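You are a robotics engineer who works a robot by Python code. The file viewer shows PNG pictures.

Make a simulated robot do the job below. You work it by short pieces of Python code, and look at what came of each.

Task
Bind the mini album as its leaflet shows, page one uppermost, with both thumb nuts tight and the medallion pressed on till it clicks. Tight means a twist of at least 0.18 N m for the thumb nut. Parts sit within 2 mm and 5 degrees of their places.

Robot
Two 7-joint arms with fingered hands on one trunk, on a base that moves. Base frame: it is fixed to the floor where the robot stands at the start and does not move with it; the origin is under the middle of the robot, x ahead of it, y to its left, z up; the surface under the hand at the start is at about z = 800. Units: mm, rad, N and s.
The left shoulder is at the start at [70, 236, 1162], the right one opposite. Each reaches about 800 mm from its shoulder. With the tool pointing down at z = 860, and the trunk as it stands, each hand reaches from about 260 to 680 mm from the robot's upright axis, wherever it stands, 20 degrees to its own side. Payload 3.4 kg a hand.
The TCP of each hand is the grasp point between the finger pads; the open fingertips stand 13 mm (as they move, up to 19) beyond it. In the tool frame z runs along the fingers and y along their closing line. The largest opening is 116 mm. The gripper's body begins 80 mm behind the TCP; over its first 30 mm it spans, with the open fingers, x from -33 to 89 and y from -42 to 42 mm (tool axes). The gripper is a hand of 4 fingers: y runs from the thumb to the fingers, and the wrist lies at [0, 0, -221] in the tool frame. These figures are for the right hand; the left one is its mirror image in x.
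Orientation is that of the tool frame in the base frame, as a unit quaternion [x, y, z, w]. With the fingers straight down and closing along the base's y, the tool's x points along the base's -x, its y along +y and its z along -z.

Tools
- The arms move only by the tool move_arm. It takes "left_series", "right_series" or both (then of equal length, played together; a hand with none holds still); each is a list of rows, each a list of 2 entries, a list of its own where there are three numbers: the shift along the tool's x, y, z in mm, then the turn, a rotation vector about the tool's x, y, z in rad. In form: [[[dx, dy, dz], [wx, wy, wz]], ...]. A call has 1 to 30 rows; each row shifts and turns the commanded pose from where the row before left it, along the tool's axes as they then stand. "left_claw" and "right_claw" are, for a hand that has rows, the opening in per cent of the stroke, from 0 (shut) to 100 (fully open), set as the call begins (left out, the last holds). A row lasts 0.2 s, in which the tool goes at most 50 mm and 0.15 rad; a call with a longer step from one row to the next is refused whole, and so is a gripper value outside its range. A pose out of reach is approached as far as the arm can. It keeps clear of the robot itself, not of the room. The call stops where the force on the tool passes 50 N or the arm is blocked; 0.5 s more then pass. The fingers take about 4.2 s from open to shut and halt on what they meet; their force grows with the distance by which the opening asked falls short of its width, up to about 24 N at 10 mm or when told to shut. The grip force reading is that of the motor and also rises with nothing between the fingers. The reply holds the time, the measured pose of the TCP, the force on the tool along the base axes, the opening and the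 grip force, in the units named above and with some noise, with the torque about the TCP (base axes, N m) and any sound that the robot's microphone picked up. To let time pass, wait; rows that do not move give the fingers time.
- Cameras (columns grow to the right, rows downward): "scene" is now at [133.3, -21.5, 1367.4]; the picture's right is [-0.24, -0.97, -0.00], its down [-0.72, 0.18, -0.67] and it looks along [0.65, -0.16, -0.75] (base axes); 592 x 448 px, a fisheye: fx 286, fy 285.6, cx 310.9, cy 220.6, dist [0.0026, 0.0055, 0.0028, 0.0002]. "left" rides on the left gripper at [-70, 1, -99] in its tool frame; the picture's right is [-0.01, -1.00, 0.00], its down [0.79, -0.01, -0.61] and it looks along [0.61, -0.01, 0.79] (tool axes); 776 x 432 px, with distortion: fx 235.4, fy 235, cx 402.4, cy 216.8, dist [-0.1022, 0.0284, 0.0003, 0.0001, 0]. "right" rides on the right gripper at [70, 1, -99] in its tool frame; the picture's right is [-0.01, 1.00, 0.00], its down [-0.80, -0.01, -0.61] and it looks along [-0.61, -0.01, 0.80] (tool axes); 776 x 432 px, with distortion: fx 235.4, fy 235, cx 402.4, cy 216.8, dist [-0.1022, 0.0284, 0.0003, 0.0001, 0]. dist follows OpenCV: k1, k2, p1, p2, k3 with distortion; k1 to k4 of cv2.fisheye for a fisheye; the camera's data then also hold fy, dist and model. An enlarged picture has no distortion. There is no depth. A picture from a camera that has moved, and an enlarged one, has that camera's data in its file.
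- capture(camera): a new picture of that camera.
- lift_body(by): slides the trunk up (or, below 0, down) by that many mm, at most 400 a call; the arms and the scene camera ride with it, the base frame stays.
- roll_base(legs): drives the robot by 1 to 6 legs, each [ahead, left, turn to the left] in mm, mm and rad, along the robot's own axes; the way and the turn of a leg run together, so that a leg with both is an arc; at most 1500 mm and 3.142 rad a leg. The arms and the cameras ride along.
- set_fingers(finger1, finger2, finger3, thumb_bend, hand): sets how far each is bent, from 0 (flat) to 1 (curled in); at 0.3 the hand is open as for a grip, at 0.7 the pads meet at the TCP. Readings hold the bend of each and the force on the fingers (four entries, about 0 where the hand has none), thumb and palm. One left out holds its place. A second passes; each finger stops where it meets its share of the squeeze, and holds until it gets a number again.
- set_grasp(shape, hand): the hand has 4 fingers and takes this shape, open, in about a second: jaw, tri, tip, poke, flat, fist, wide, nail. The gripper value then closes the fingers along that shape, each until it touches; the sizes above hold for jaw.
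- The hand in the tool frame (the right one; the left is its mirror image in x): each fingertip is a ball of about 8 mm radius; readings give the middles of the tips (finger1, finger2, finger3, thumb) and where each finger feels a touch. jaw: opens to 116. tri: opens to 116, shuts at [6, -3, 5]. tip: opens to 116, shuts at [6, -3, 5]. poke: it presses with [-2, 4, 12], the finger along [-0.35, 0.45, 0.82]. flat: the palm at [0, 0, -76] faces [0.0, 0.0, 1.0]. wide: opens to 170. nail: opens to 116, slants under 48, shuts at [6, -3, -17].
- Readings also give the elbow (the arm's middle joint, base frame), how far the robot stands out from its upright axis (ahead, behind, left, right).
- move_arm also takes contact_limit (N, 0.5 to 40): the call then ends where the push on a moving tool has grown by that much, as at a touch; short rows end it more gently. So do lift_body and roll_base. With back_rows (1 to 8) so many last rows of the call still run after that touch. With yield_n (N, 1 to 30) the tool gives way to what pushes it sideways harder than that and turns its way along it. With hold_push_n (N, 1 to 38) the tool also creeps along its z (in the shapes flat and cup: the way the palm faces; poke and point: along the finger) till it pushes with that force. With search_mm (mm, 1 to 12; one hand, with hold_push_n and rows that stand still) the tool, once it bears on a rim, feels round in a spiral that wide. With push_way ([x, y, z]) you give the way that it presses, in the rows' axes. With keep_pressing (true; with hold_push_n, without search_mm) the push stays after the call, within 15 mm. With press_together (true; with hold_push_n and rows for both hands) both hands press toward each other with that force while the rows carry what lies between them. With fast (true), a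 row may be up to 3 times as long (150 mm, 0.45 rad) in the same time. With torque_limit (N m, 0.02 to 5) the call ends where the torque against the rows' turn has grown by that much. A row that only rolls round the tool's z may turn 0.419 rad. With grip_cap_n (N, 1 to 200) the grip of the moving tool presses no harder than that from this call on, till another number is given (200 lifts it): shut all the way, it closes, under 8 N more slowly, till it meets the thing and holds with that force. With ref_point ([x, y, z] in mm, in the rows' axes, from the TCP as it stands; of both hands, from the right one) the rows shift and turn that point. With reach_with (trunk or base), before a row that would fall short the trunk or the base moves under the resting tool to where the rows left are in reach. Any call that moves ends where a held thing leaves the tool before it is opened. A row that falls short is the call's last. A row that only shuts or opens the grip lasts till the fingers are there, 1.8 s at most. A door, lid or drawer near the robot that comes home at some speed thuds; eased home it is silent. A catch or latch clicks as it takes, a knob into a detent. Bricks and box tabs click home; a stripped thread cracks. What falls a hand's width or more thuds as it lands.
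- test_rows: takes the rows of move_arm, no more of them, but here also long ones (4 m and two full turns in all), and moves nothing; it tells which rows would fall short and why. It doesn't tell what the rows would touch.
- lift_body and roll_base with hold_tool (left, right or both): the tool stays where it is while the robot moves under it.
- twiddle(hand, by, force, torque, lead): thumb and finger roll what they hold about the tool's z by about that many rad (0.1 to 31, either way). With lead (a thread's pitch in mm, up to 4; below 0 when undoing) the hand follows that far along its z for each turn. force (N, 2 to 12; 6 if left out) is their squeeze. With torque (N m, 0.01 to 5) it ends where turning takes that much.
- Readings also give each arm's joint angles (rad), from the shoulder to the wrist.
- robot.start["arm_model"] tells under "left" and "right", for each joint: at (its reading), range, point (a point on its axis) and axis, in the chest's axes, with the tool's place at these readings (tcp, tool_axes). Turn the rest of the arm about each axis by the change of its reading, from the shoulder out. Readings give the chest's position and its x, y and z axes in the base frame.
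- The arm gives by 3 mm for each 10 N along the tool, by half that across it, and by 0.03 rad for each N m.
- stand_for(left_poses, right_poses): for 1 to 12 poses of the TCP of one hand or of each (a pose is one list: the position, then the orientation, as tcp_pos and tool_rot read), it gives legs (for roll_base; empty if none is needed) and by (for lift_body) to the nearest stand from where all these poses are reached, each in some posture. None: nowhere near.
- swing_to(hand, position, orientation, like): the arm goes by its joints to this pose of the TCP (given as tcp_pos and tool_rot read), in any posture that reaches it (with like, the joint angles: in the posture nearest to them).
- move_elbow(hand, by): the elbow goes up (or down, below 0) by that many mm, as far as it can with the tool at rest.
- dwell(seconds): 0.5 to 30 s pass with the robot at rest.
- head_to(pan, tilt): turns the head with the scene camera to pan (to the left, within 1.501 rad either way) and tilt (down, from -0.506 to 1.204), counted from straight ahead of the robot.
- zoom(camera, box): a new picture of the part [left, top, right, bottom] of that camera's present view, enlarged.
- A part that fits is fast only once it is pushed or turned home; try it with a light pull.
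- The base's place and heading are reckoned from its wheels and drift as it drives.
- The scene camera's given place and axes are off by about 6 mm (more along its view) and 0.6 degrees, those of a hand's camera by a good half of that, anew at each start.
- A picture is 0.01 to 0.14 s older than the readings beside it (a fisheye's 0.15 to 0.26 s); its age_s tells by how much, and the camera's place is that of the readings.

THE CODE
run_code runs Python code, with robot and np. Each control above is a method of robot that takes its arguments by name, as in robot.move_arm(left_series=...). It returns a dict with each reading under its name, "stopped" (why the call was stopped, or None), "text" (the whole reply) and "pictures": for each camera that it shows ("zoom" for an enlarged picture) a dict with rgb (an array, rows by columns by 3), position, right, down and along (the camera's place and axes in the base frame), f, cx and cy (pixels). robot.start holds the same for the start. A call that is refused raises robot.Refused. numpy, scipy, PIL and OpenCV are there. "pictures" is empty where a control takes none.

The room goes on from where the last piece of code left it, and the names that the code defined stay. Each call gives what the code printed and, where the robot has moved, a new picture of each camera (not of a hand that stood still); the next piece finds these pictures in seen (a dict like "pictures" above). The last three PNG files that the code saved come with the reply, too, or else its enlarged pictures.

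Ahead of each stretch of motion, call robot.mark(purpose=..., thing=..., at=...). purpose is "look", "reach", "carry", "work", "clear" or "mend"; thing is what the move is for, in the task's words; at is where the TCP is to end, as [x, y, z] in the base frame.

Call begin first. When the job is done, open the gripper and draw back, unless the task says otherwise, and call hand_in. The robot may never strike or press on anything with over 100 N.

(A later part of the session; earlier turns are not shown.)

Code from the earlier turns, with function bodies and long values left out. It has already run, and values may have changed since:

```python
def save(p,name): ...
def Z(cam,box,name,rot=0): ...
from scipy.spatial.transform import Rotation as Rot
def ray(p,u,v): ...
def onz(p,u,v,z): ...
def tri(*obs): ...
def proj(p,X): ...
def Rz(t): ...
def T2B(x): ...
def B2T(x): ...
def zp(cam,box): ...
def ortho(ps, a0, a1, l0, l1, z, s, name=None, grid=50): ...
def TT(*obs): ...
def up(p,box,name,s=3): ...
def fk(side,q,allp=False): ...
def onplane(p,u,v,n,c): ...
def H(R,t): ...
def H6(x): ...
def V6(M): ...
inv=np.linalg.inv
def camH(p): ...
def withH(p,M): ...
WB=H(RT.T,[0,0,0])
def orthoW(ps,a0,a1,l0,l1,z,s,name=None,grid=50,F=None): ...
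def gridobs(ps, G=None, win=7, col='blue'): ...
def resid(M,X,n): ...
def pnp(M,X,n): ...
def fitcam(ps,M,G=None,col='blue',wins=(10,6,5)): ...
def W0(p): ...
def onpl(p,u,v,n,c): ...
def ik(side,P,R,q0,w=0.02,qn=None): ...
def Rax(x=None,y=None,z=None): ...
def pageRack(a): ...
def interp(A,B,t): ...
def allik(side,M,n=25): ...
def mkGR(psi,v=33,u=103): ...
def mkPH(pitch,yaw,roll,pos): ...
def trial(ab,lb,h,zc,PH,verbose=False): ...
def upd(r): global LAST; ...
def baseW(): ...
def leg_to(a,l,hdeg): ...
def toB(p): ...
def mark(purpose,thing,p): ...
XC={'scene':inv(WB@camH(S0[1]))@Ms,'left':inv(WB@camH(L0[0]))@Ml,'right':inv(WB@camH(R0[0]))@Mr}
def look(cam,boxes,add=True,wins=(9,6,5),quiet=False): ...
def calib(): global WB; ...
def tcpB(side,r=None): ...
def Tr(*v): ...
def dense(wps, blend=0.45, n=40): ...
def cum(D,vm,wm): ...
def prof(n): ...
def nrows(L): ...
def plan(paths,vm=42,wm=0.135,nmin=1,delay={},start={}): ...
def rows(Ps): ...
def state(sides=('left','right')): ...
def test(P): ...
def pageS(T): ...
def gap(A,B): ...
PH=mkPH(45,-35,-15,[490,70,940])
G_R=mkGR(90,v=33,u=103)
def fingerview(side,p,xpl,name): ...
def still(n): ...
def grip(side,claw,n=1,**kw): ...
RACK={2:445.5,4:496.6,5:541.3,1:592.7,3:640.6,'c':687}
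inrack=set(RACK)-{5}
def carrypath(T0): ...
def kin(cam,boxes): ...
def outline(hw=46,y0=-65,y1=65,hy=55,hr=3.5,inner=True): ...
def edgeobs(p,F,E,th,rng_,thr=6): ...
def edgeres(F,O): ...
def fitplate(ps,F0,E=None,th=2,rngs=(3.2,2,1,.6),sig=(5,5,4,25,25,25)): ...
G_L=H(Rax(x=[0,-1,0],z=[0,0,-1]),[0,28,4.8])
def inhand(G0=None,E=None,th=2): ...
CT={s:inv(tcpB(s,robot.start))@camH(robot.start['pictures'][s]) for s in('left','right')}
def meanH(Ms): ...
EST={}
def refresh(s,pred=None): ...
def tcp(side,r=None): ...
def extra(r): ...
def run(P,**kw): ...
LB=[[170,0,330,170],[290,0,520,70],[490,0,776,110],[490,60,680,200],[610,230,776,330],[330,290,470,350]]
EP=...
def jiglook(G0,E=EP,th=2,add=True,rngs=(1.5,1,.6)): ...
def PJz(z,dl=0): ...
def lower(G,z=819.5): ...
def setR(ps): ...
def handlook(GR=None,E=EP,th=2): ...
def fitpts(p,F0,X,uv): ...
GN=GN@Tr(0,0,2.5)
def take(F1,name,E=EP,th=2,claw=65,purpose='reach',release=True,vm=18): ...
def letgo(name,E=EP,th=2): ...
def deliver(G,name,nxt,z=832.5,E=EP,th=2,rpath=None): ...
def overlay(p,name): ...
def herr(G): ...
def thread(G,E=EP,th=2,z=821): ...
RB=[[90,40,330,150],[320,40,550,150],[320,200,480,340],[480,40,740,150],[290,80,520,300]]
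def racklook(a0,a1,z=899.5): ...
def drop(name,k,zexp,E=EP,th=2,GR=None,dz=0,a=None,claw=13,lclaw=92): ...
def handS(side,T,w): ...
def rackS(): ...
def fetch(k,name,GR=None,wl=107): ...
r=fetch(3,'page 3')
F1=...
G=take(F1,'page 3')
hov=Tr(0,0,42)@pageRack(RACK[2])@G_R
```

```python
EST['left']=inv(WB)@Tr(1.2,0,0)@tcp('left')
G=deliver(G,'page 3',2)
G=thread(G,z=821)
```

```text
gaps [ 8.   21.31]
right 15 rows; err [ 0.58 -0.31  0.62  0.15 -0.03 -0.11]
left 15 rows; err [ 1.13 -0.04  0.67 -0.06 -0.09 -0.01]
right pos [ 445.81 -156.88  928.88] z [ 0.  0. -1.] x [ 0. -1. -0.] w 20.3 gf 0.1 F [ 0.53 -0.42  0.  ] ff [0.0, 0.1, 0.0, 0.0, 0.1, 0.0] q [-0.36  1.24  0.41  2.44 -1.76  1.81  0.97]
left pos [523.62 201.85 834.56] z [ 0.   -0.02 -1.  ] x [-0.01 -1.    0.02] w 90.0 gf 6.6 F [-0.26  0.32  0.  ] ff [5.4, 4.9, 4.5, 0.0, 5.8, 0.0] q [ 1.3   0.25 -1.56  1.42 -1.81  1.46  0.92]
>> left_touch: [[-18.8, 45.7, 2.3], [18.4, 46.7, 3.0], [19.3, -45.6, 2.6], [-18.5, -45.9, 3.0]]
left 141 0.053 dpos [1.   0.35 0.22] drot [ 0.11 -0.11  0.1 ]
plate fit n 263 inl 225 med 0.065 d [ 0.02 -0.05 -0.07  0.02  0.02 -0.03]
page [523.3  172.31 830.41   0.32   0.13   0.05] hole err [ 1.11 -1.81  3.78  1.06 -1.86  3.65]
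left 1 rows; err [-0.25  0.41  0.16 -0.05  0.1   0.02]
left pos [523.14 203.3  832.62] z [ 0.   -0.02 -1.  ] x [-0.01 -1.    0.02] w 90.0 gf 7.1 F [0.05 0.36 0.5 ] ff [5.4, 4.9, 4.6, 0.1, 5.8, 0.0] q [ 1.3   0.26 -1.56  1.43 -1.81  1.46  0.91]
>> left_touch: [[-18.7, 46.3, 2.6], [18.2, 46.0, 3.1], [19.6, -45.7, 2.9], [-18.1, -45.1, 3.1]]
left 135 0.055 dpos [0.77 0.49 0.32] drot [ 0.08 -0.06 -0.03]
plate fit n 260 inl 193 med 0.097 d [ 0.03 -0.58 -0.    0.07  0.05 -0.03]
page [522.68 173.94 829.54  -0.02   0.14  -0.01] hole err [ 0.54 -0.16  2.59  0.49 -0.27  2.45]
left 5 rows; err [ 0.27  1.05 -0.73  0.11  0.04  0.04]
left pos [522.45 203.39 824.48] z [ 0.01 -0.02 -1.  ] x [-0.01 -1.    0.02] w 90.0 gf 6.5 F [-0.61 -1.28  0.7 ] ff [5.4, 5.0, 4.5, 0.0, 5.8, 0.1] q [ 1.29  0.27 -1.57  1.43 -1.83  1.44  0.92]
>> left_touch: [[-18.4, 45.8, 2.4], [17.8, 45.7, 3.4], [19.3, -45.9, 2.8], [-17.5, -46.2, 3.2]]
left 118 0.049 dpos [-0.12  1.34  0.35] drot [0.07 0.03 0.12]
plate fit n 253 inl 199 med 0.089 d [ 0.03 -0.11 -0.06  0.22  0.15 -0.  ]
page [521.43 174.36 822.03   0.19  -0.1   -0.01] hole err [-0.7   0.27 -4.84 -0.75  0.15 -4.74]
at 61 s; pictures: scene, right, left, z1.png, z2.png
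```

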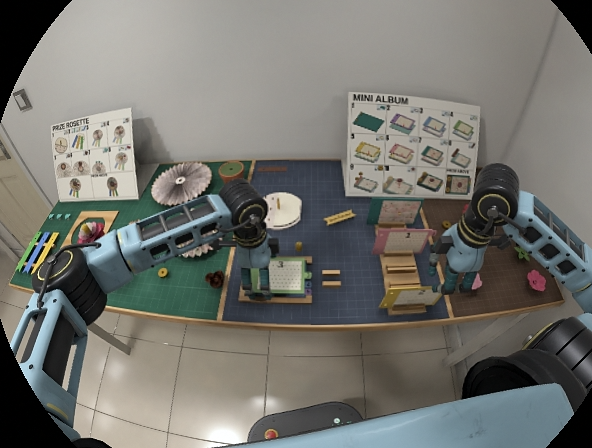

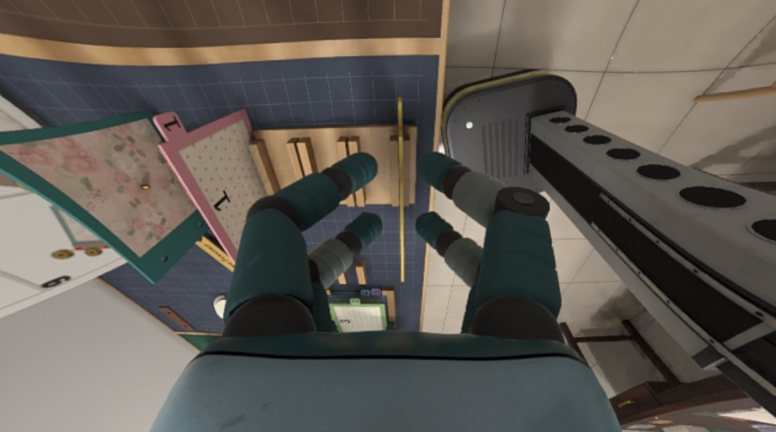

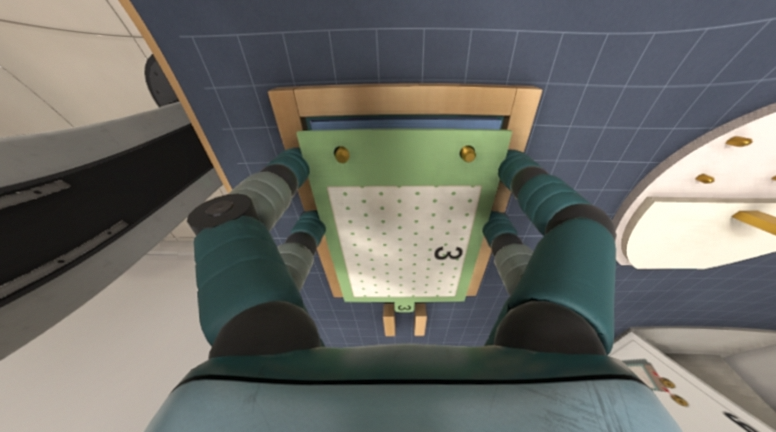

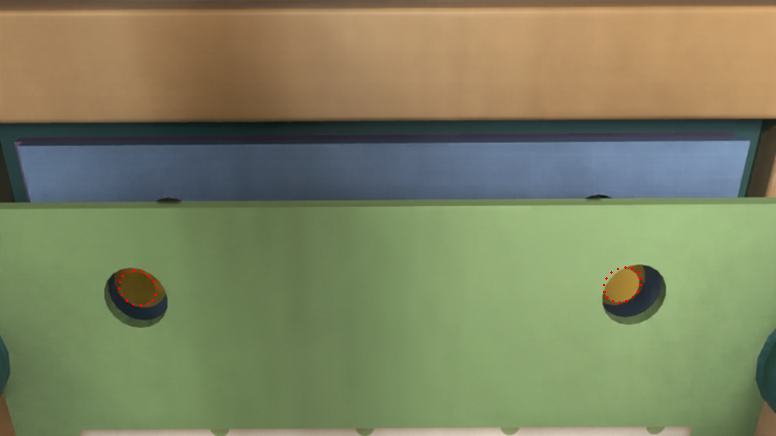

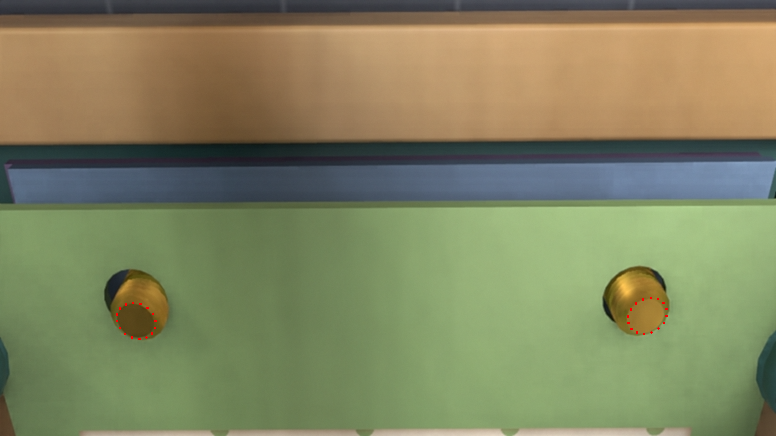

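```python
Rr=look('right',RB);setR(Rr)
drop('page 3',2,808,dz=-0.5,a=445.3,claw=17)
```

```text
right 96 0.091 dpos [-0.73  0.59 -0.51] drot [ 0.04 -0.05  0.04]
right 5 rows; err [-0.22 -0.04 -0.24  0.04 -0.01 -0.07]
left 5 rows; err [ 0.28  0.61 -0.4  -0.01  0.03 -0.02]
right pos [ 445.34 -156.08  887.74] z [ 0.  0. -1.] x [ 0. -1. -0.] w 20.3 gf 0.0 F [-0.39  0.37  0.2 ] ff [0.1, 0.0, 0.1, 0.1, 0.0, 0.0] q [-0.49  1.27  0.36  2.42 -1.85  1.67  0.96]
left pos [522.07 203.69 824.72] z [ 0.01 -0.02 -1.  ] x [-0.01 -1.    0.02] w 108.0 gf 0.0 F [-0.98  0.2   0.  ] ff [0.0, 0.0, 0.0, 0.0, 0.0, 0.0] q [ 1.29  0.27 -1.57  1.44 -1.83  1.44  0.92]
left 123 0.047 dpos [-0.08  1.27  0.32] drot [0.08 0.03 0.12]
plate fit n 313 inl 260 med 0.11 d [-0.17  0.06  0.1   0.04 -0.25 -0.38]
at 62 s; pictures: scene, right, left, z1.png
```

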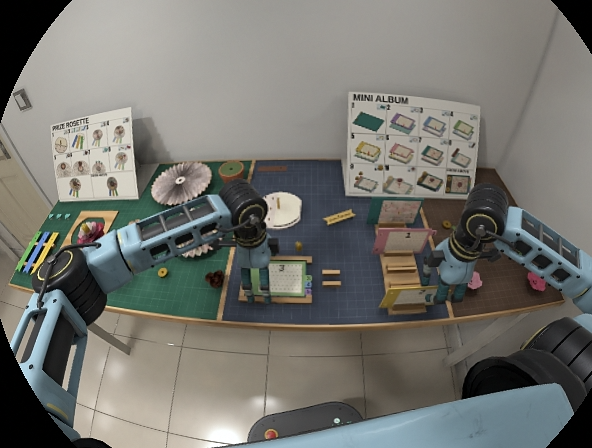

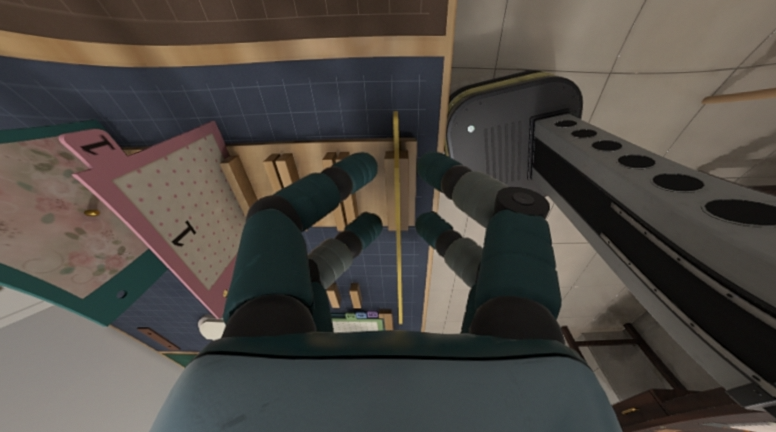

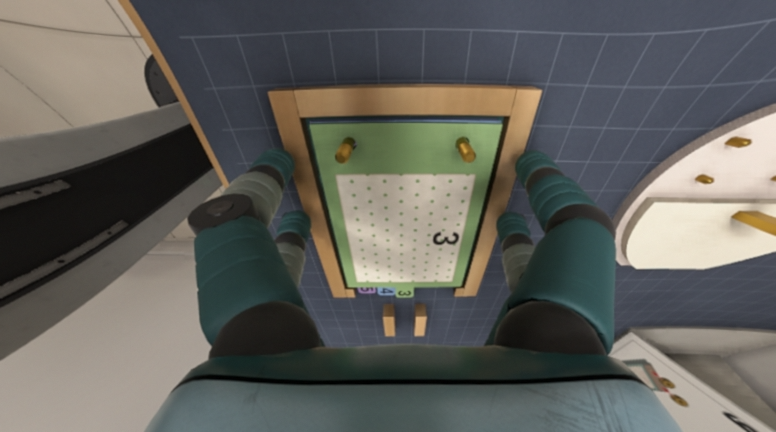

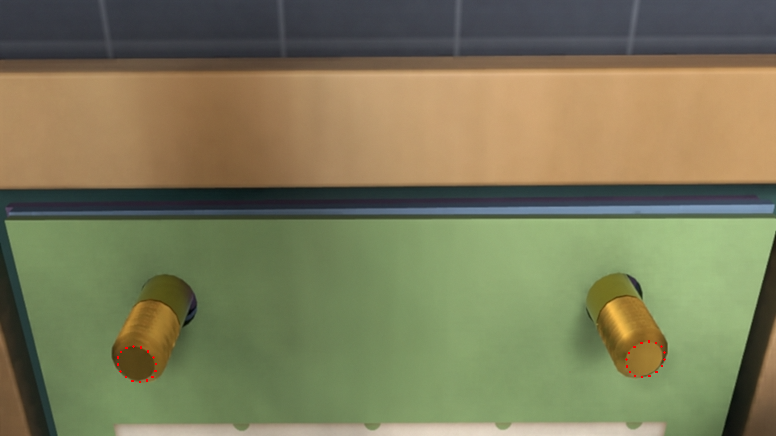

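```python
T0=tcp('right');t=robot.test_rows(right_series=rows(plan({'right':[Tr(0,5,50)@T0,Tr(0,70,95)@T0,PH@G_R]},vm=36)['right']))['text'];print(t)
if t.startswith('every row'):
    r=fetch(2,'page 2')
    if r: F1=handlook()
```

```text
every row is in reach
right fingertips at the last pose, as now bent (base frame): [[416.0, -169.0, 962.0], [452.0, -158.0, 969.0], [464.0, -179.0, 945.0], [429.0, -192.0, 937.0]]
gaps 95 [142.83  85.58   7.3   11.99]
left 19 rows; err [ 0.8   0.34 -1.08  0.03  0.   -0.16]
right 19 rows; err [-0.07 -0.07 -0.54 -0.04  0.08  0.12]
left pos [483.   110.92 978.48] z [ 0.59 -0.42 -0.69] x [-0.7  -0.69 -0.18] w 108.4 gf 0.1 F [-0.57  0.28 -0.5 ] ff [0.1, 0.1, 0.1, 0.0, 0.1, 0.0] q [ 1.41  0.55 -1.54  2.24 -2.35  1.09  0.72]
right pos [477.13  23.69 955.91] z [-0.41  0.6  -0.68] x [-0.7  -0.69 -0.18] w 0.3 gf 24.0 F [ 0.12 -0.5  -0.2 ] ff [22.8, 21.2, 21.4, 0.1, 22.7, 0.0] q [-0.93  2.12  0.61  1.92 -0.44  1.02  1.19]
>> right_touch: [[19.2, 2.6, 4.0], [-19.2, 0.2, 3.5], [-19.0, -1.0, 4.2], [19.1, -0.3, 4.3]]
left 122 0.086 dpos [ 0.84 -0.33  0.04] drot [-0.04  0.12 -0.01]
plate fit n 263 inl 188 med 0.068 d [ 0.    1.45 -1.69 -0.91 -2.67  0.28]
at 66 s; pictures: scene, right, left, z1.png
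```

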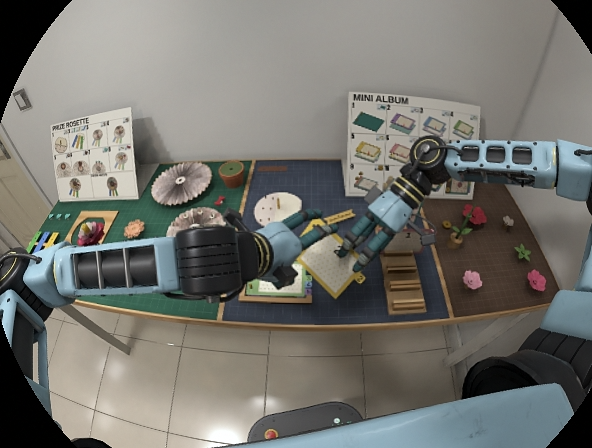

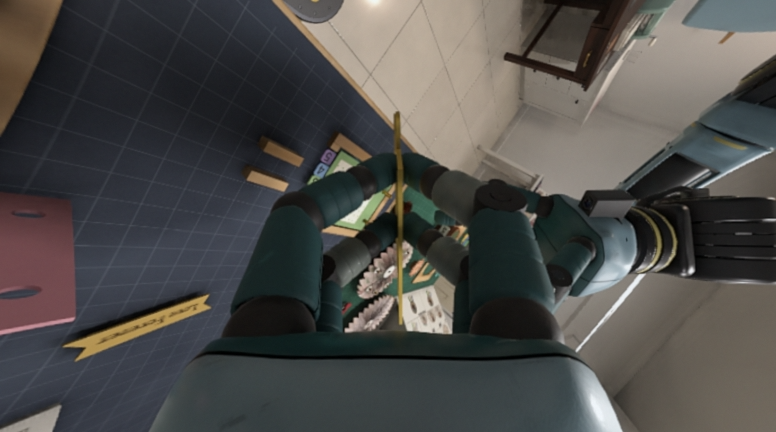

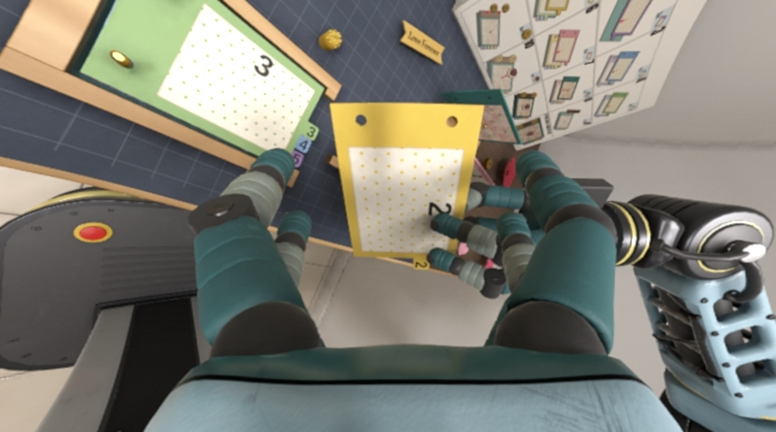

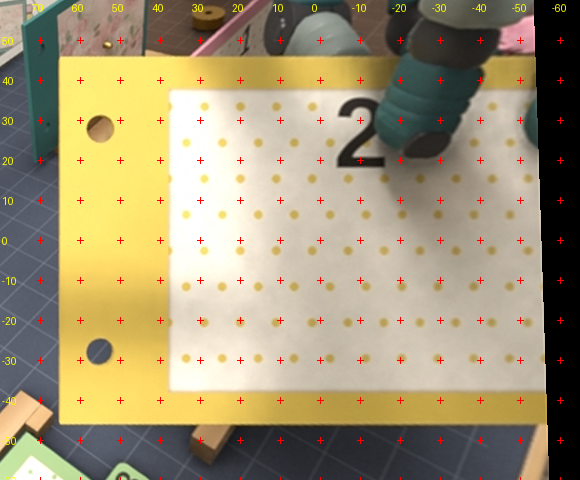

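```python
ps=kin('left',[[290,40,520,250]]);M=tcp('left')@CT['left']@XC['left'];ps=[withH(ps[0],M)]
Fa=fitplate(ps,F1,outline(),rngs=(1.5,1,.6));Fb=fitplate(ps,F1,EP[len(outline())-48:],rngs=(1.5,1,.6))
Rh=look('right',[[20,0,330,170],[60,160,300,400],[330,80,470,335]])
for F in(F1,Fa,Fb): print(proj(Rh[2],np.array([[46,65,0],[46,-65,0],[7,-80,0.]])@F[:3,:3].T+F[:3,3]).ravel())
up(Rh[2],(330,10,450,430),'z1.png',2)
```

```text
plate fit n 171 inl 161 med 0.041 d [-0.03 -0.    0.15 -0.15 -0.16  0.01]
plate fit n 139 inl 124 med 0.087 d [-0.1  -0.34 -1.47  0.69 -0.35 -0.04]
right 160 0.047 dpos [ 0.66  1.46 -0.36] drot [-0.15  0.   -0.06]
[389.94 415.47 390.35 158.32 384.93  55.94]
[390.15 415.38 392.11 158.24 386.16  55.9 ]
[389.06 414.96 382.52 156.84 377.15  54.67]
at 66 s; pictures: z1.png
```

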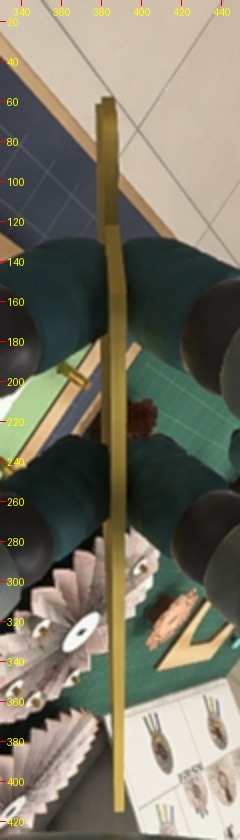

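```python
E2=EP.copy();m=(E2[:,4]==0)&(E2[:,2]!=0);E2[m,0]*=37.65/38
G=take(F1,'page 2',E=E2)
if G is not None and np.abs(V6(inv(GN)@G)[:3]).max()<2.5:
    EST['left']=inv(WB)@Tr(1.8,-0.7,0)@tcp('left')
    G=deliver(G,'page 2',1,E=E2)
    G=thread(G,E=E2,z=821)
```

```text
left 5 rows; err [-0.5  -0.09  0.5  -0.06 -0.16  0.05]
left pos [512.75  89.9  946.83] z [ 0.58 -0.45 -0.68] x [-0.72 -0.68 -0.17] w 108.4 gf 0.0 F [0.51 0.57 0.2 ] ff [0.2, 0.0, 0.1, 0.1, 0.1, 0.0] q [ 1.35  0.46 -1.59  2.08 -2.42  0.98  0.68]
>> right_touch: [[18.6, 1.7, 3.8], [-18.3, 1.6, 2.7], [-19.1, -1.3, 4.1], [18.6, -0.4, 4.5]]
plate fit n 256 inl 233 med 0.057 d [ 0.06 -0.48  1.28 -0.21 -0.28 -0.28]
rest [ 0.49 -0.19 -1.18  0.28  0.21  0.28]
89.2 [5.9, 5.1, 4.1, 0.1, 6.5, 0.0] [[-18.7, 46.0, 3.0], [19.3, 45.9, 3.4], [19.3, -46.2, 3.4], [-18.5, -45.4, 2.7]] [[-18.5, 52.4, 4.9], [18.3, 51.0, 5.3], [18.7, -52.2, 5.2], [-18.9, -50.7, 5.8]]
left pos [512.69  90.72 946.67] z [ 0.58 -0.45 -0.68] x [-0.72 -0.68 -0.17] w 89.1 gf 6.5 F [ 0.22 -0.01 -0.4 ] ff [6.0, 4.9, 4.3, 0.1, 6.4, 0.0] q [ 1.35  0.46 -1.59  2.08 -2.42  0.98  0.68]
right pos [477.28  23.47 956.1 ] z [-0.41  0.6  -0.68] x [-0.71 -0.69 -0.18] w 21.4 gf 0.1 F [ 0.12 -0.5  -0.7 ] ff [0.0, 0.0, 0.1, 0.0, 0.0, 0.0] q [-0.93  2.11  0.61  1.92 -0.44  1.02  1.19]
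[[-19.0, 45.5, 2.5], [18.5, 45.9, 3.2], [18.8, -46.4, 3.1], [-19.2, -46.3, 3.4]]
plate fit n 263 inl 236 med 0.066 d [ 0.11 -0.79  0.21  0.52  0.23 -0.32]
gaps [ 6.46 21.31]
right 15 rows; err [ 0.49  0.62  0.29  0.04 -0.12 -0.01]
left 15 rows; err [-0.54  0.84 -0.27  0.06 -0.07 -0.02]
right pos [ 592.08 -156.79  929.21] z [ 0.  0. -1.] x [ 0. -1. -0.] w 21.8 gf 0.1 F [-0.21  0.45 -0.2 ] ff [0.0, 0.0, 0.0, 0.1, 0.0, 0.0] q [-0.68  2.1   0.42  1.83 -1.24  1.16  0.73]
left pos [522.79 204.44 835.17] z [ 0.01 -0.02 -1.  ] x [-0.   -1.    0.02] w 89.1 gf 7.3 F [-0.09  0.18  0.4 ] ff [5.9, 4.8, 4.2, 0.0, 6.5, 0.0] q [ 1.29  0.27 -1.54  1.45 -1.83  1.47  0.93]
>> left_touch: [[-18.2, 46.7, 2.3], [19.7, 45.5, 2.5], [18.7, -45.6, 3.6], [-18.7, -45.9, 3.0]]
left 139 0.054 dpos [-0.13 -0.47  0.2 ] drot [ 0.02 -0.11  0.01]
plate fit n 261 inl 225 med 0.068 d [-0.01 -0.14 -0.09 -0.04 -0.13 -0.03]
page [521.48 175.05 832.41   0.19  -0.2    0.02] hole err [-0.69  0.94  5.5  -0.74  0.86  5.7 ]
left 5 rows; err [-0.05  0.22 -0.43  0.16 -0.03 -0.01]
left pos [523.41 204.09 823.96] z [ 0.01 -0.02 -1.  ] x [-0.   -1.    0.02] w 89.1 gf 6.9 F [-0.66  0.46  0.2 ] ff [5.9, 4.9, 4.2, 0.0, 6.4, 0.0] q [ 1.27  0.26 -1.55  1.42 -1.85  1.45  0.93]
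>> left_touch: [[-19.2, 46.4, 1.9], [19.2, 45.6, 3.2], [18.1, -46.2, 4.0], [-19.5, -46.9, 3.0]]
left 112 0.044 dpos [ 0.27  0.12 -0.41] drot [ 0.18 -0.05  0.06]
plate fit n 253 inl 207 med 0.069 d [-0.   -0.02  0.01  0.09  0.01  0.01]
page [522.77 174.17 820.73   0.34  -0.26   0.05] hole err [ 0.58  0.04 -6.07  0.53 -0.01 -5.81]
at 75 s; pictures: scene, right, left, z1.png, z2.png
```

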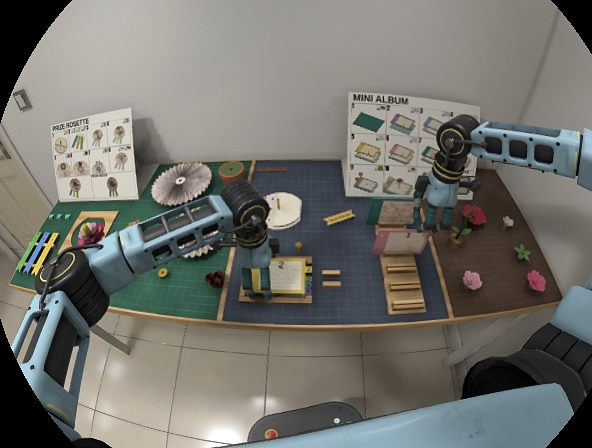

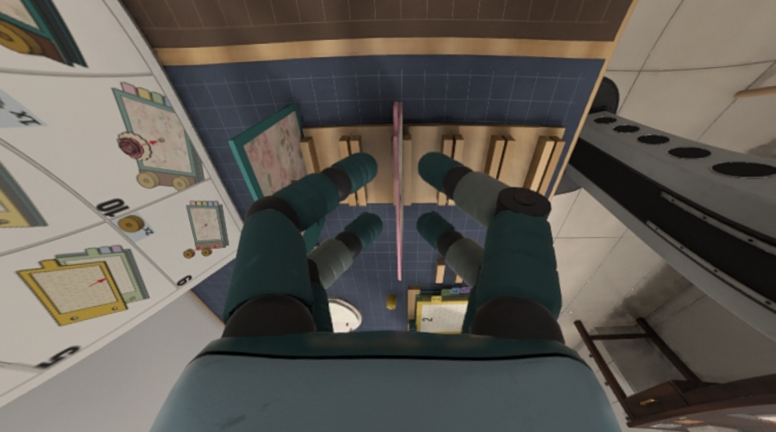

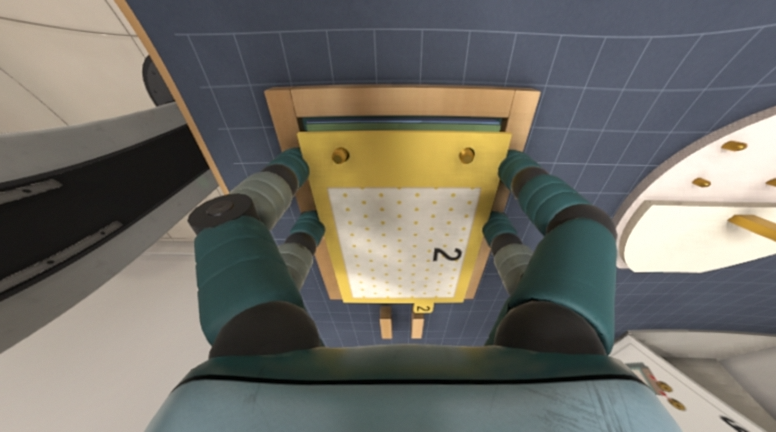

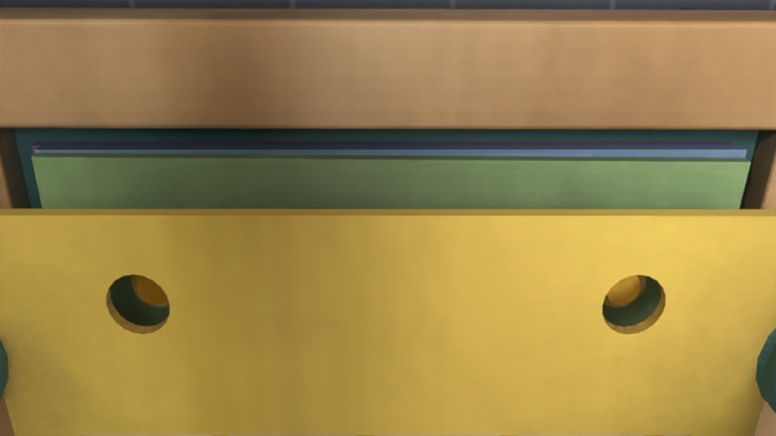

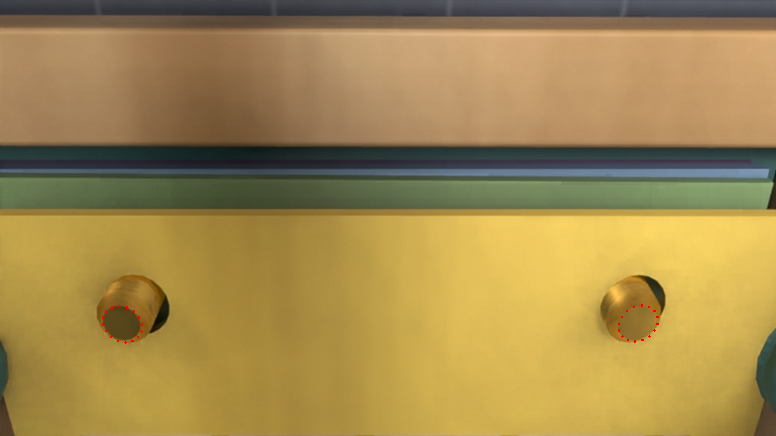

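```python
Rr=look('right',RB);setR(Rr)
drop('page 2',1,810,E=E2,a=592.3,claw=17)
```

```text
right 175 0.093 dpos [-0.34  0.37  0.5 ] drot [ 0.06  0.01 -0.06]
right 5 rows; err [ 0.1   0.36 -0.47 -0.03 -0.04 -0.05]
left 5 rows; err [ 0.08  0.48 -0.51  0.03  0.1  -0.04]
right pos [ 591.94 -156.4   887.97] z [-0.  0. -1.] x [ 0. -1. -0.] w 21.8 gf 0.1 F [-0.8   0.29  0.3 ] ff [0.0, 0.1, 0.0, 0.0, 0.1, 0.0] q [-0.79  2.13  0.41  1.81 -1.26  1.05  0.74]
left pos [523.67 203.99 823.9 ] z [ 0.01 -0.01 -1.  ] x [-0.   -1.    0.01] w 107.7 gf 0.0 F [ 0.7  -0.78 -1.  ] ff [0.1, 0.0, 0.1, 0.0, 0.1, 0.0] q [ 1.27  0.26 -1.55  1.43 -1.85  1.45  0.93]
left 112 0.045 dpos [ 0.2   0.15 -0.46] drot [ 0.18 -0.04  0.07]
plate fit n 282 inl 232 med 0.064 d [ 0.41 -0.21  0.22 -0.01  0.06  0.17]
at 77 s; pictures: scene, right, left, z1.png
```

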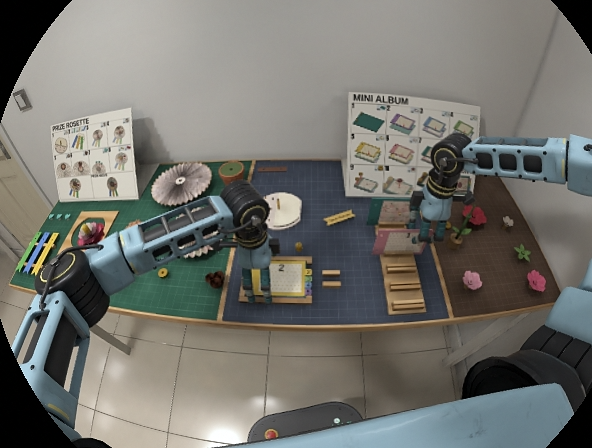

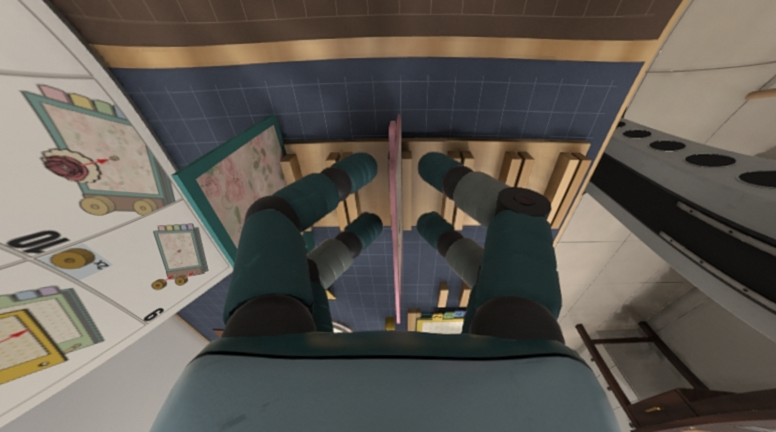

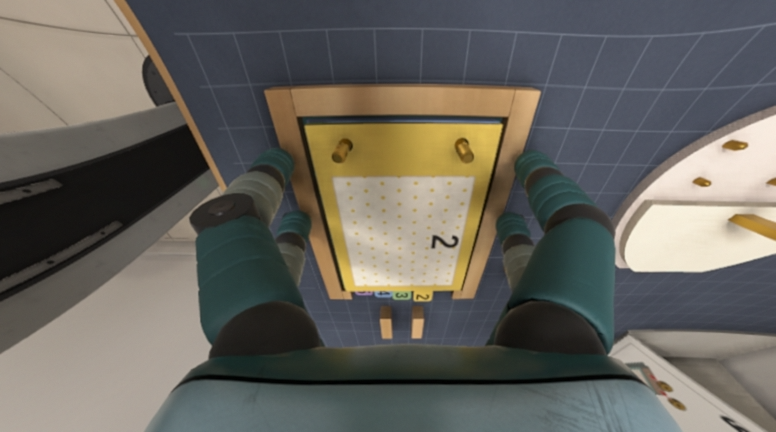

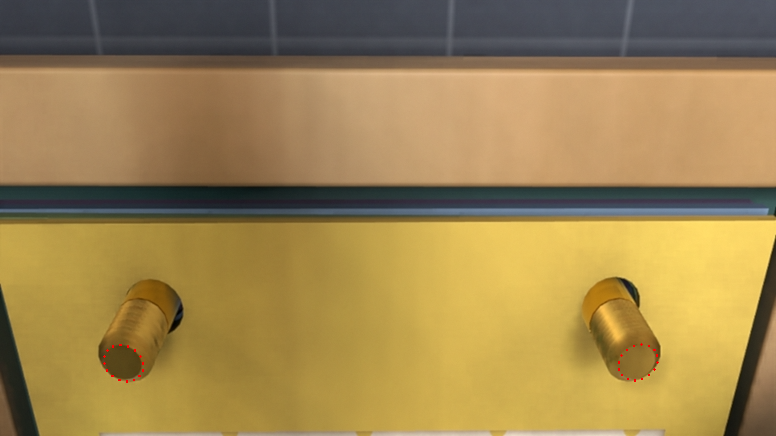

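```python
r=fetch(1,'page 1')
if r: F1=handlook()
Sc=look('scene',[[360,190,430,255],[300,215,460,330],[245,155,375,245]],add=False)
FC=pageRack(687.5)
orthoW(Sc[:1],-60,60,-80,80,1.5,5,'z2.png',grid=10,F=FC)
```

```text
gaps 95 [82.18 64.44 34.65 11.99]
left 19 rows; err [-1.31 -0.36 -3.07 -0.2   0.23 -0.38]
right 19 rows; err [-0.38 -0.2  -0.51 -0.09  0.02  0.06]
left pos [483.6  112.79 980.74] z [ 0.58 -0.42 -0.7 ] x [-0.7  -0.69 -0.18] w 107.6 gf 0.2 F [ 0.74 -0.64 -0.1 ] ff [0.1, 0.1, 0.0, 0.0, 0.0, 0.1] q [ 1.42  0.55 -1.53  2.24 -2.33  1.09  0.7 ]
right pos [477.41  23.87 955.86] z [-0.41  0.6  -0.68] x [-0.7  -0.69 -0.18] w 0.0 gf 23.6 F [-0.29 -0.8  -0.6 ] ff [23.0, 22.0, 22.6, 0.1, 22.8, 0.0] q [-0.91  2.13  0.59  1.91 -0.42  1.02  1.17]
>> right_touch: [[19.7, 1.7, 4.4], [-19.0, 0.8, 3.5], [-19.6, -1.7, 4.7], [19.6, -1.2, 4.2]]
left 121 0.087 dpos [-0.37 -1.31  0.85] drot [-0.13  0.08  0.01]
plate fit n 265 inl 186 med 0.077 d [ 0.28  2.37 -0.    0.37 -0.18 -0.18]
scene 242 0.109 dpos [-0.66 -0.53  0.18] drot [ 0.02 -0.02  0.01]
at 81 s; pictures: scene, right, left, z1.png, z2.png
```

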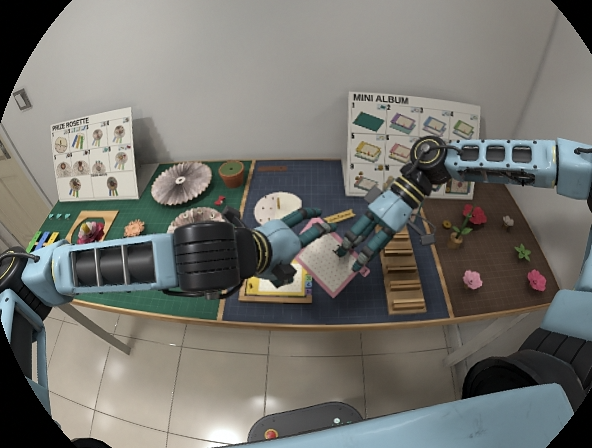

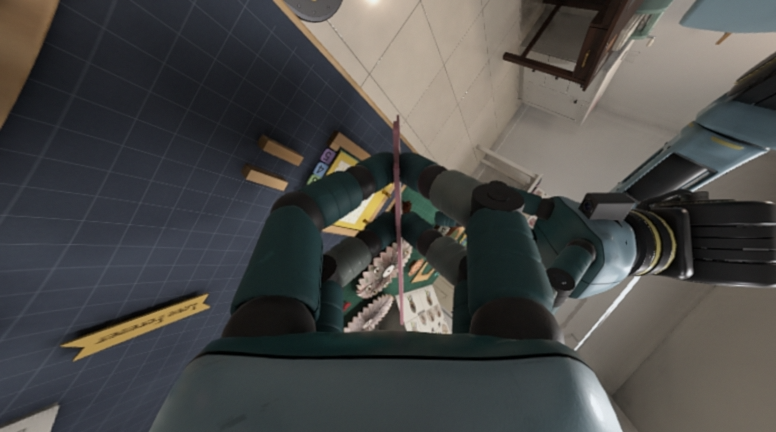

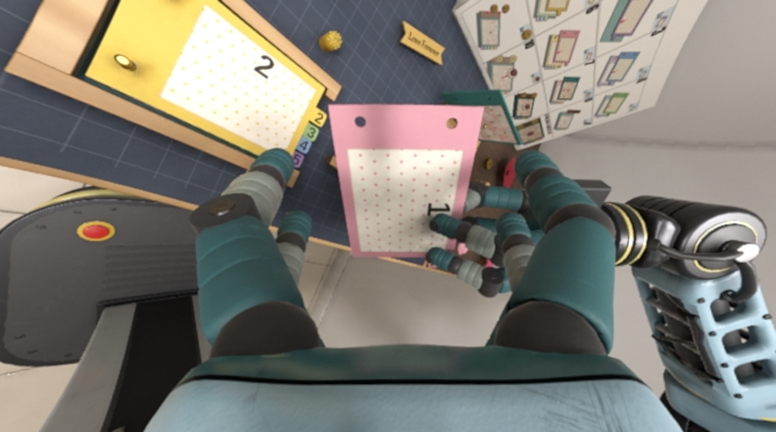

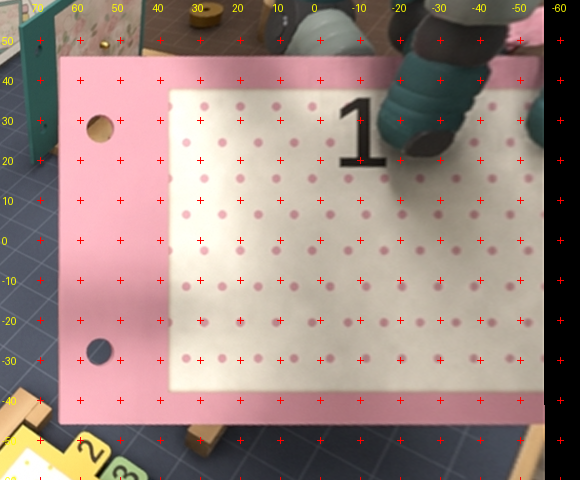

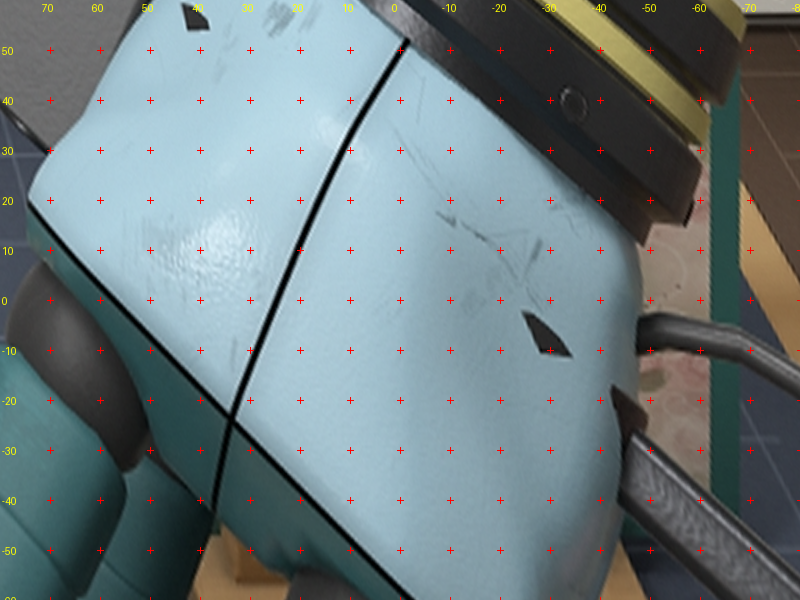

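```python
G=take(F1,'page 1',E=E2)
RACK['c']=687.3
if G is not None and np.abs(V6(inv(GN)@G)[:3]).max()<2.5:
    EST['left']=inv(WB)@Tr(1.4,-0.3,0)@tcp('left')
    hov=Tr(0,-2,47)@pageRack(RACK['c'])@G_R
    G=deliver(G,'page 1','c',E=E2,rpath=[tcp('right')@Tr(0,0,-60),Tr(0,20,45)@hov,hov])
    G=thread(G,E=E2,z=821)
```

```text
left 5 rows; err [-0.26  0.38 -0.25  0.01  0.   -0.05]
left pos [511.78  91.69 949.23] z [ 0.58 -0.41 -0.7 ] x [-0.71 -0.68 -0.19] w 107.6 gf 0.0 F [ 0.31  0.04 -0.8 ] ff [0.0, 0.0, 0.0, 0.0, 0.0, 0.0] q [ 1.37  0.44 -1.58  2.08 -2.39  1.04  0.67]
>> right_touch: [[19.2, 0.6, 3.3], [-18.8, 1.2, 4.2], [-19.6, -1.0, 4.3], [19.1, -1.6, 4.2]]
plate fit n 255 inl 231 med 0.054 d [-0.66 -0.73  0.69  0.05 -0.07 -0.13]
rest [ 0.74  0.59 -0.71  0.07 -0.05  0.13]
88.4 [6.0, 6.2, 6.0, 0.0, 5.9, 0.1] [[-18.9, 46.7, 2.5], [18.6, 46.8, 1.4], [18.7, -44.1, 2.8], [-19.0, -45.0, 2.4]] [[-19.5, 52.4, 5.1], [18.7, 51.7, 5.0], [19.0, -51.2, 5.5], [-18.9, -51.1, 4.8]]
left pos [511.78  91.94 949.14] z [ 0.58 -0.41 -0.7 ] x [-0.71 -0.68 -0.19] w 88.4 gf 6.8 F [0.05 0.13 0.8 ] ff [5.9, 6.3, 6.1, 0.0, 6.0, 0.0] q [ 1.37  0.44 -1.58  2.08 -2.39  1.04  0.67]
right pos [477.21  24.29 956.41] z [-0.41  0.6  -0.68] x [-0.7  -0.69 -0.18] w 20.3 gf 0.1 F [-0.23 -0.44  0.6 ] ff [0.1, 0.1, 0.0, 0.1, 0.1, 0.0] q [-0.91  2.13  0.59  1.92 -0.42  1.02  1.17]
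[[-18.3, 47.1, 0.9], [18.3, 46.6, 1.9], [19.0, -45.7, 3.2], [-19.4, -45.0, 2.8]]
plate fit n 257 inl 228 med 0.061 d [-0.72 -0.72  0.82  0.84  0.11 -0.21]
gaps [ 6.88 20.53]
right 15 rows; err [ 0.08 -0.2  -0.31 -0.01 -0.    0.06]
left 15 rows; err [-0.94  0.6   0.24  0.07  0.07  0.11]
right pos [ 687.5  -158.38  934.81] z [-0.  0. -1.] x [-0. -1. -0.] w 20.3 gf 0.1 F [-0.1  -0.49  0.4 ] ff [0.1, 0.0, 0.0, 0.0, 0.0, 0.1] q [-0.97  2.37  0.55  1.31 -0.98  1.18  0.45]
left pos [523.93 204.76 833.89] z [ 0.01 -0.02 -1.  ] x [-0.   -1.    0.02] w 88.4 gf 7.1 F [-0.06 -0.58  0.5 ] ff [5.9, 6.2, 6.1, 0.0, 5.9, 0.1] q [ 1.28  0.27 -1.54  1.45 -1.84  1.47  0.92]
>> left_touch: [[-18.8, 47.6, 0.3], [18.7, 47.3, 1.7], [18.8, -45.4, 2.9], [-19.1, -44.4, 3.4]]
left 136 0.054 dpos [-0.66 -0.27  0.08] drot [ 0.04  0.03 -0.03]
plate fit n 261 inl 215 med 0.058 d [-0.01 -0.13 -0.05  0.02 -0.14 -0.01]
page [521.78 175.64 831.61   0.03  -0.34  -0.16] hole err [-0.22  1.62  4.47 -0.27  1.36  4.81]
left 1 rows; err [ 0.62  0.97 -0.62  0.15  0.04 -0.12]
left pos [523.56 203.35 832.32] z [ 0.01 -0.02 -1.  ] x [-0.   -1.    0.02] w 88.4 gf 7.2 F [-0.32 -0.26  0.7 ] ff [5.9, 6.3, 6.1, 0.0, 5.9, 0.0] q [ 1.28  0.27 -1.54  1.44 -1.84  1.47  0.93]
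>> left_touch: [[-19.3, 46.9, 2.0], [18.9, 47.1, 2.5], [19.2, -44.8, 3.3], [-19.4, -44.7, 2.6]]
left 137 0.055 dpos [ 1.57  0.49 -0.63] drot [ 0.14 -0.03  0.01]
plate fit n 263 inl 213 med 0.067 d [ 0.   -0.    0.   -0.01 -0.01 -0.01]
page [522.45 173.42 830.49   0.08  -0.28   0.31] hole err [ 0.01 -0.83  3.44 -0.05 -0.63  3.71]
left 5 rows; err [ 0.37  0.13 -0.08 -0.2  -0.05 -0.15]
left pos [524.4  203.59 822.77] z [-0.   -0.02 -1.  ] x [ 0.   -1.    0.02] w 88.6 gf 6.9 F [-1.34  0.03  1.9 ] ff [7.0, 6.0, 5.7, 0.0, 6.6, 0.1] q [ 1.27  0.25 -1.55  1.4  -1.84  1.46  0.91]
>> left_touch: [[-19.1, 48.7, -2.2], [18.7, 46.9, 3.2], [18.5, -44.8, 2.5], [-18.6, -45.4, -0.4]]
left 113 0.047 dpos [ 1.33 -0.17 -0.56] drot [0.05 0.05 0.03]
plate fit n 270 inl 242 med 0.059 d [ 0.2   0.27 -1.15  5.8   0.02  0.  ]
page [523.63 173.52 819.12   5.99   0.35   0.29] hole err [ 1.22 -1.03 -1.97  1.17 -0.83 -2.3 ]
at 92 s; pictures: scene, right, left, z1.png, z2.png
```

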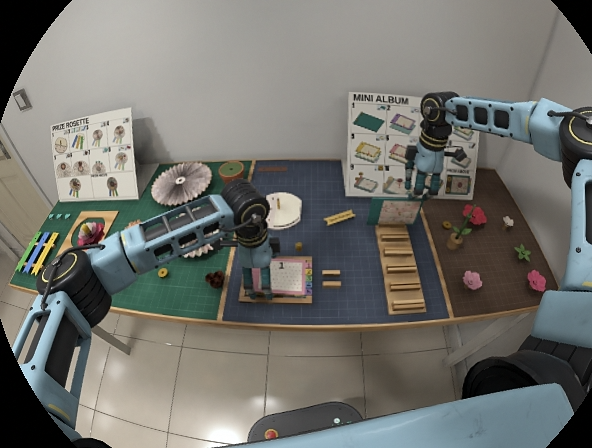

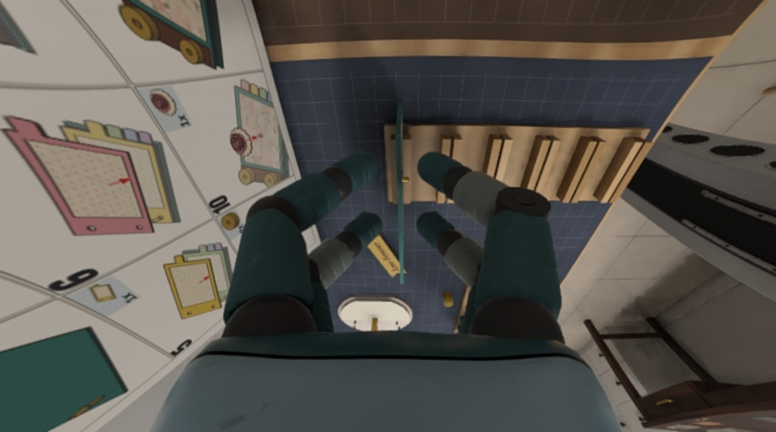

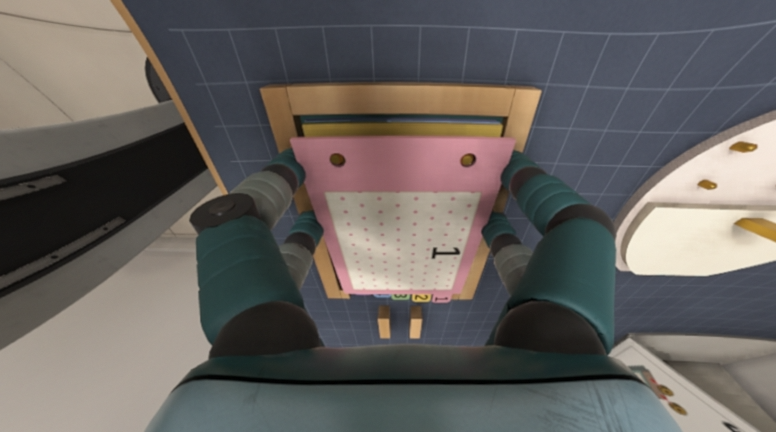

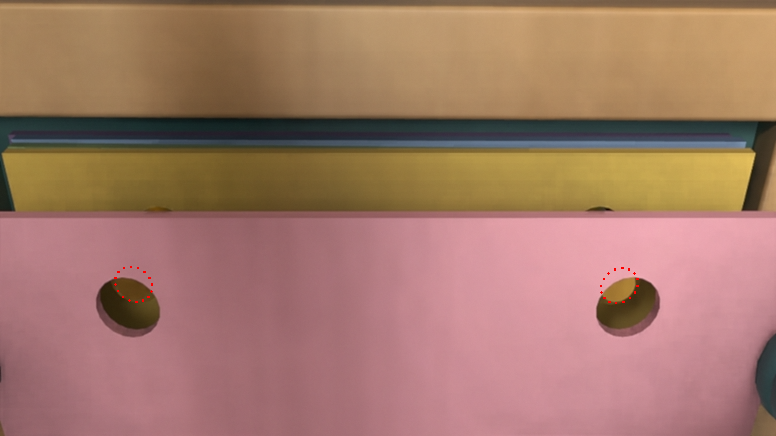

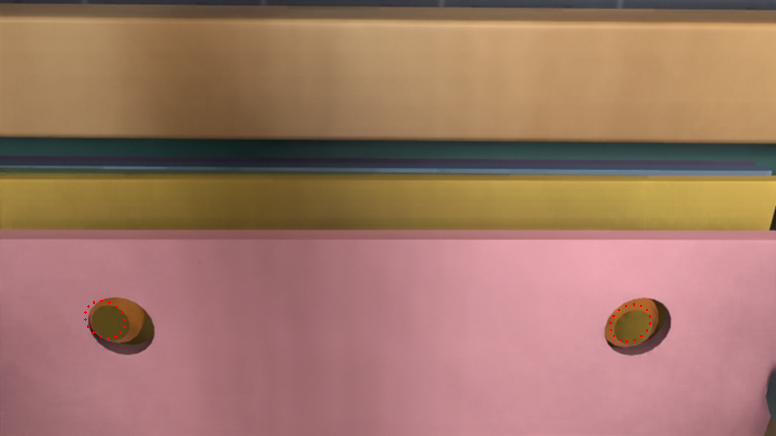

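```python
mark('carry','page 1',(Tr(-1.1,0.9,0)@tcp('left'))[:3,3])
run({'left':[tcp('left'),Tr(-1.1,0.9,0.2)@tcp('left')]})
F,G,ps_=jiglook(G,E2,add=False);overlay(ps_[-1],'z1.png')
Rr=look('right',RB);setR(Rr);orthoW(Rr[-1:],670,705,-205,-35,905.5,5,'z3.png',grid=10)
Sc=look('scene',[[360,190,430,255],[300,215,460,330],[245,155,375,245]],add=False)
orthoW(Sc[:1],-60,60,-80,80,1.5,5,'z2.png',grid=10,F=FC)
```

```text
left 1 rows; err [-0.31  1.12 -0.72 -0.01  0.09 -0.03]
left pos [523.37 204.29 822.97] z [-0.   -0.02 -1.  ] x [ 0.   -1.    0.02] w 88.7 gf 7.3 F [ 0.44 -0.46  0.  ] ff [6.8, 5.8, 5.8, 0.0, 6.9, 0.0] q [ 1.27  0.26 -1.55  1.42 -1.84  1.46  0.92]
>> left_touch: [[-18.8, 46.6, -0.8], [19.8, 47.1, 2.9], [18.7, -45.3, 3.3], [-17.5, -45.1, -1.3]]
left 111 0.044 dpos [ 1.14  0.13 -1.23] drot [ 0.12  0.09 -0.04]
plate fit n 269 inl 244 med 0.063 d [ 0.1  -0.15  0.06 -0.27 -0.07 -0.02]
page [522.13 174.68 819.34   5.69   0.27   0.3 ] hole err [-0.29  0.16 -2.07 -0.34  0.36 -2.32]
right 205 0.093 dpos [ 0.12  0.11 -0.32] drot [ 0.03 -0.04  0.02]
scene 402 0.124 dpos [-0.53 -0.79  0.44] drot [ 0.01 -0.03  0.03]
at 93 s; pictures: scene, z1.png, z3.png, z2.png
```

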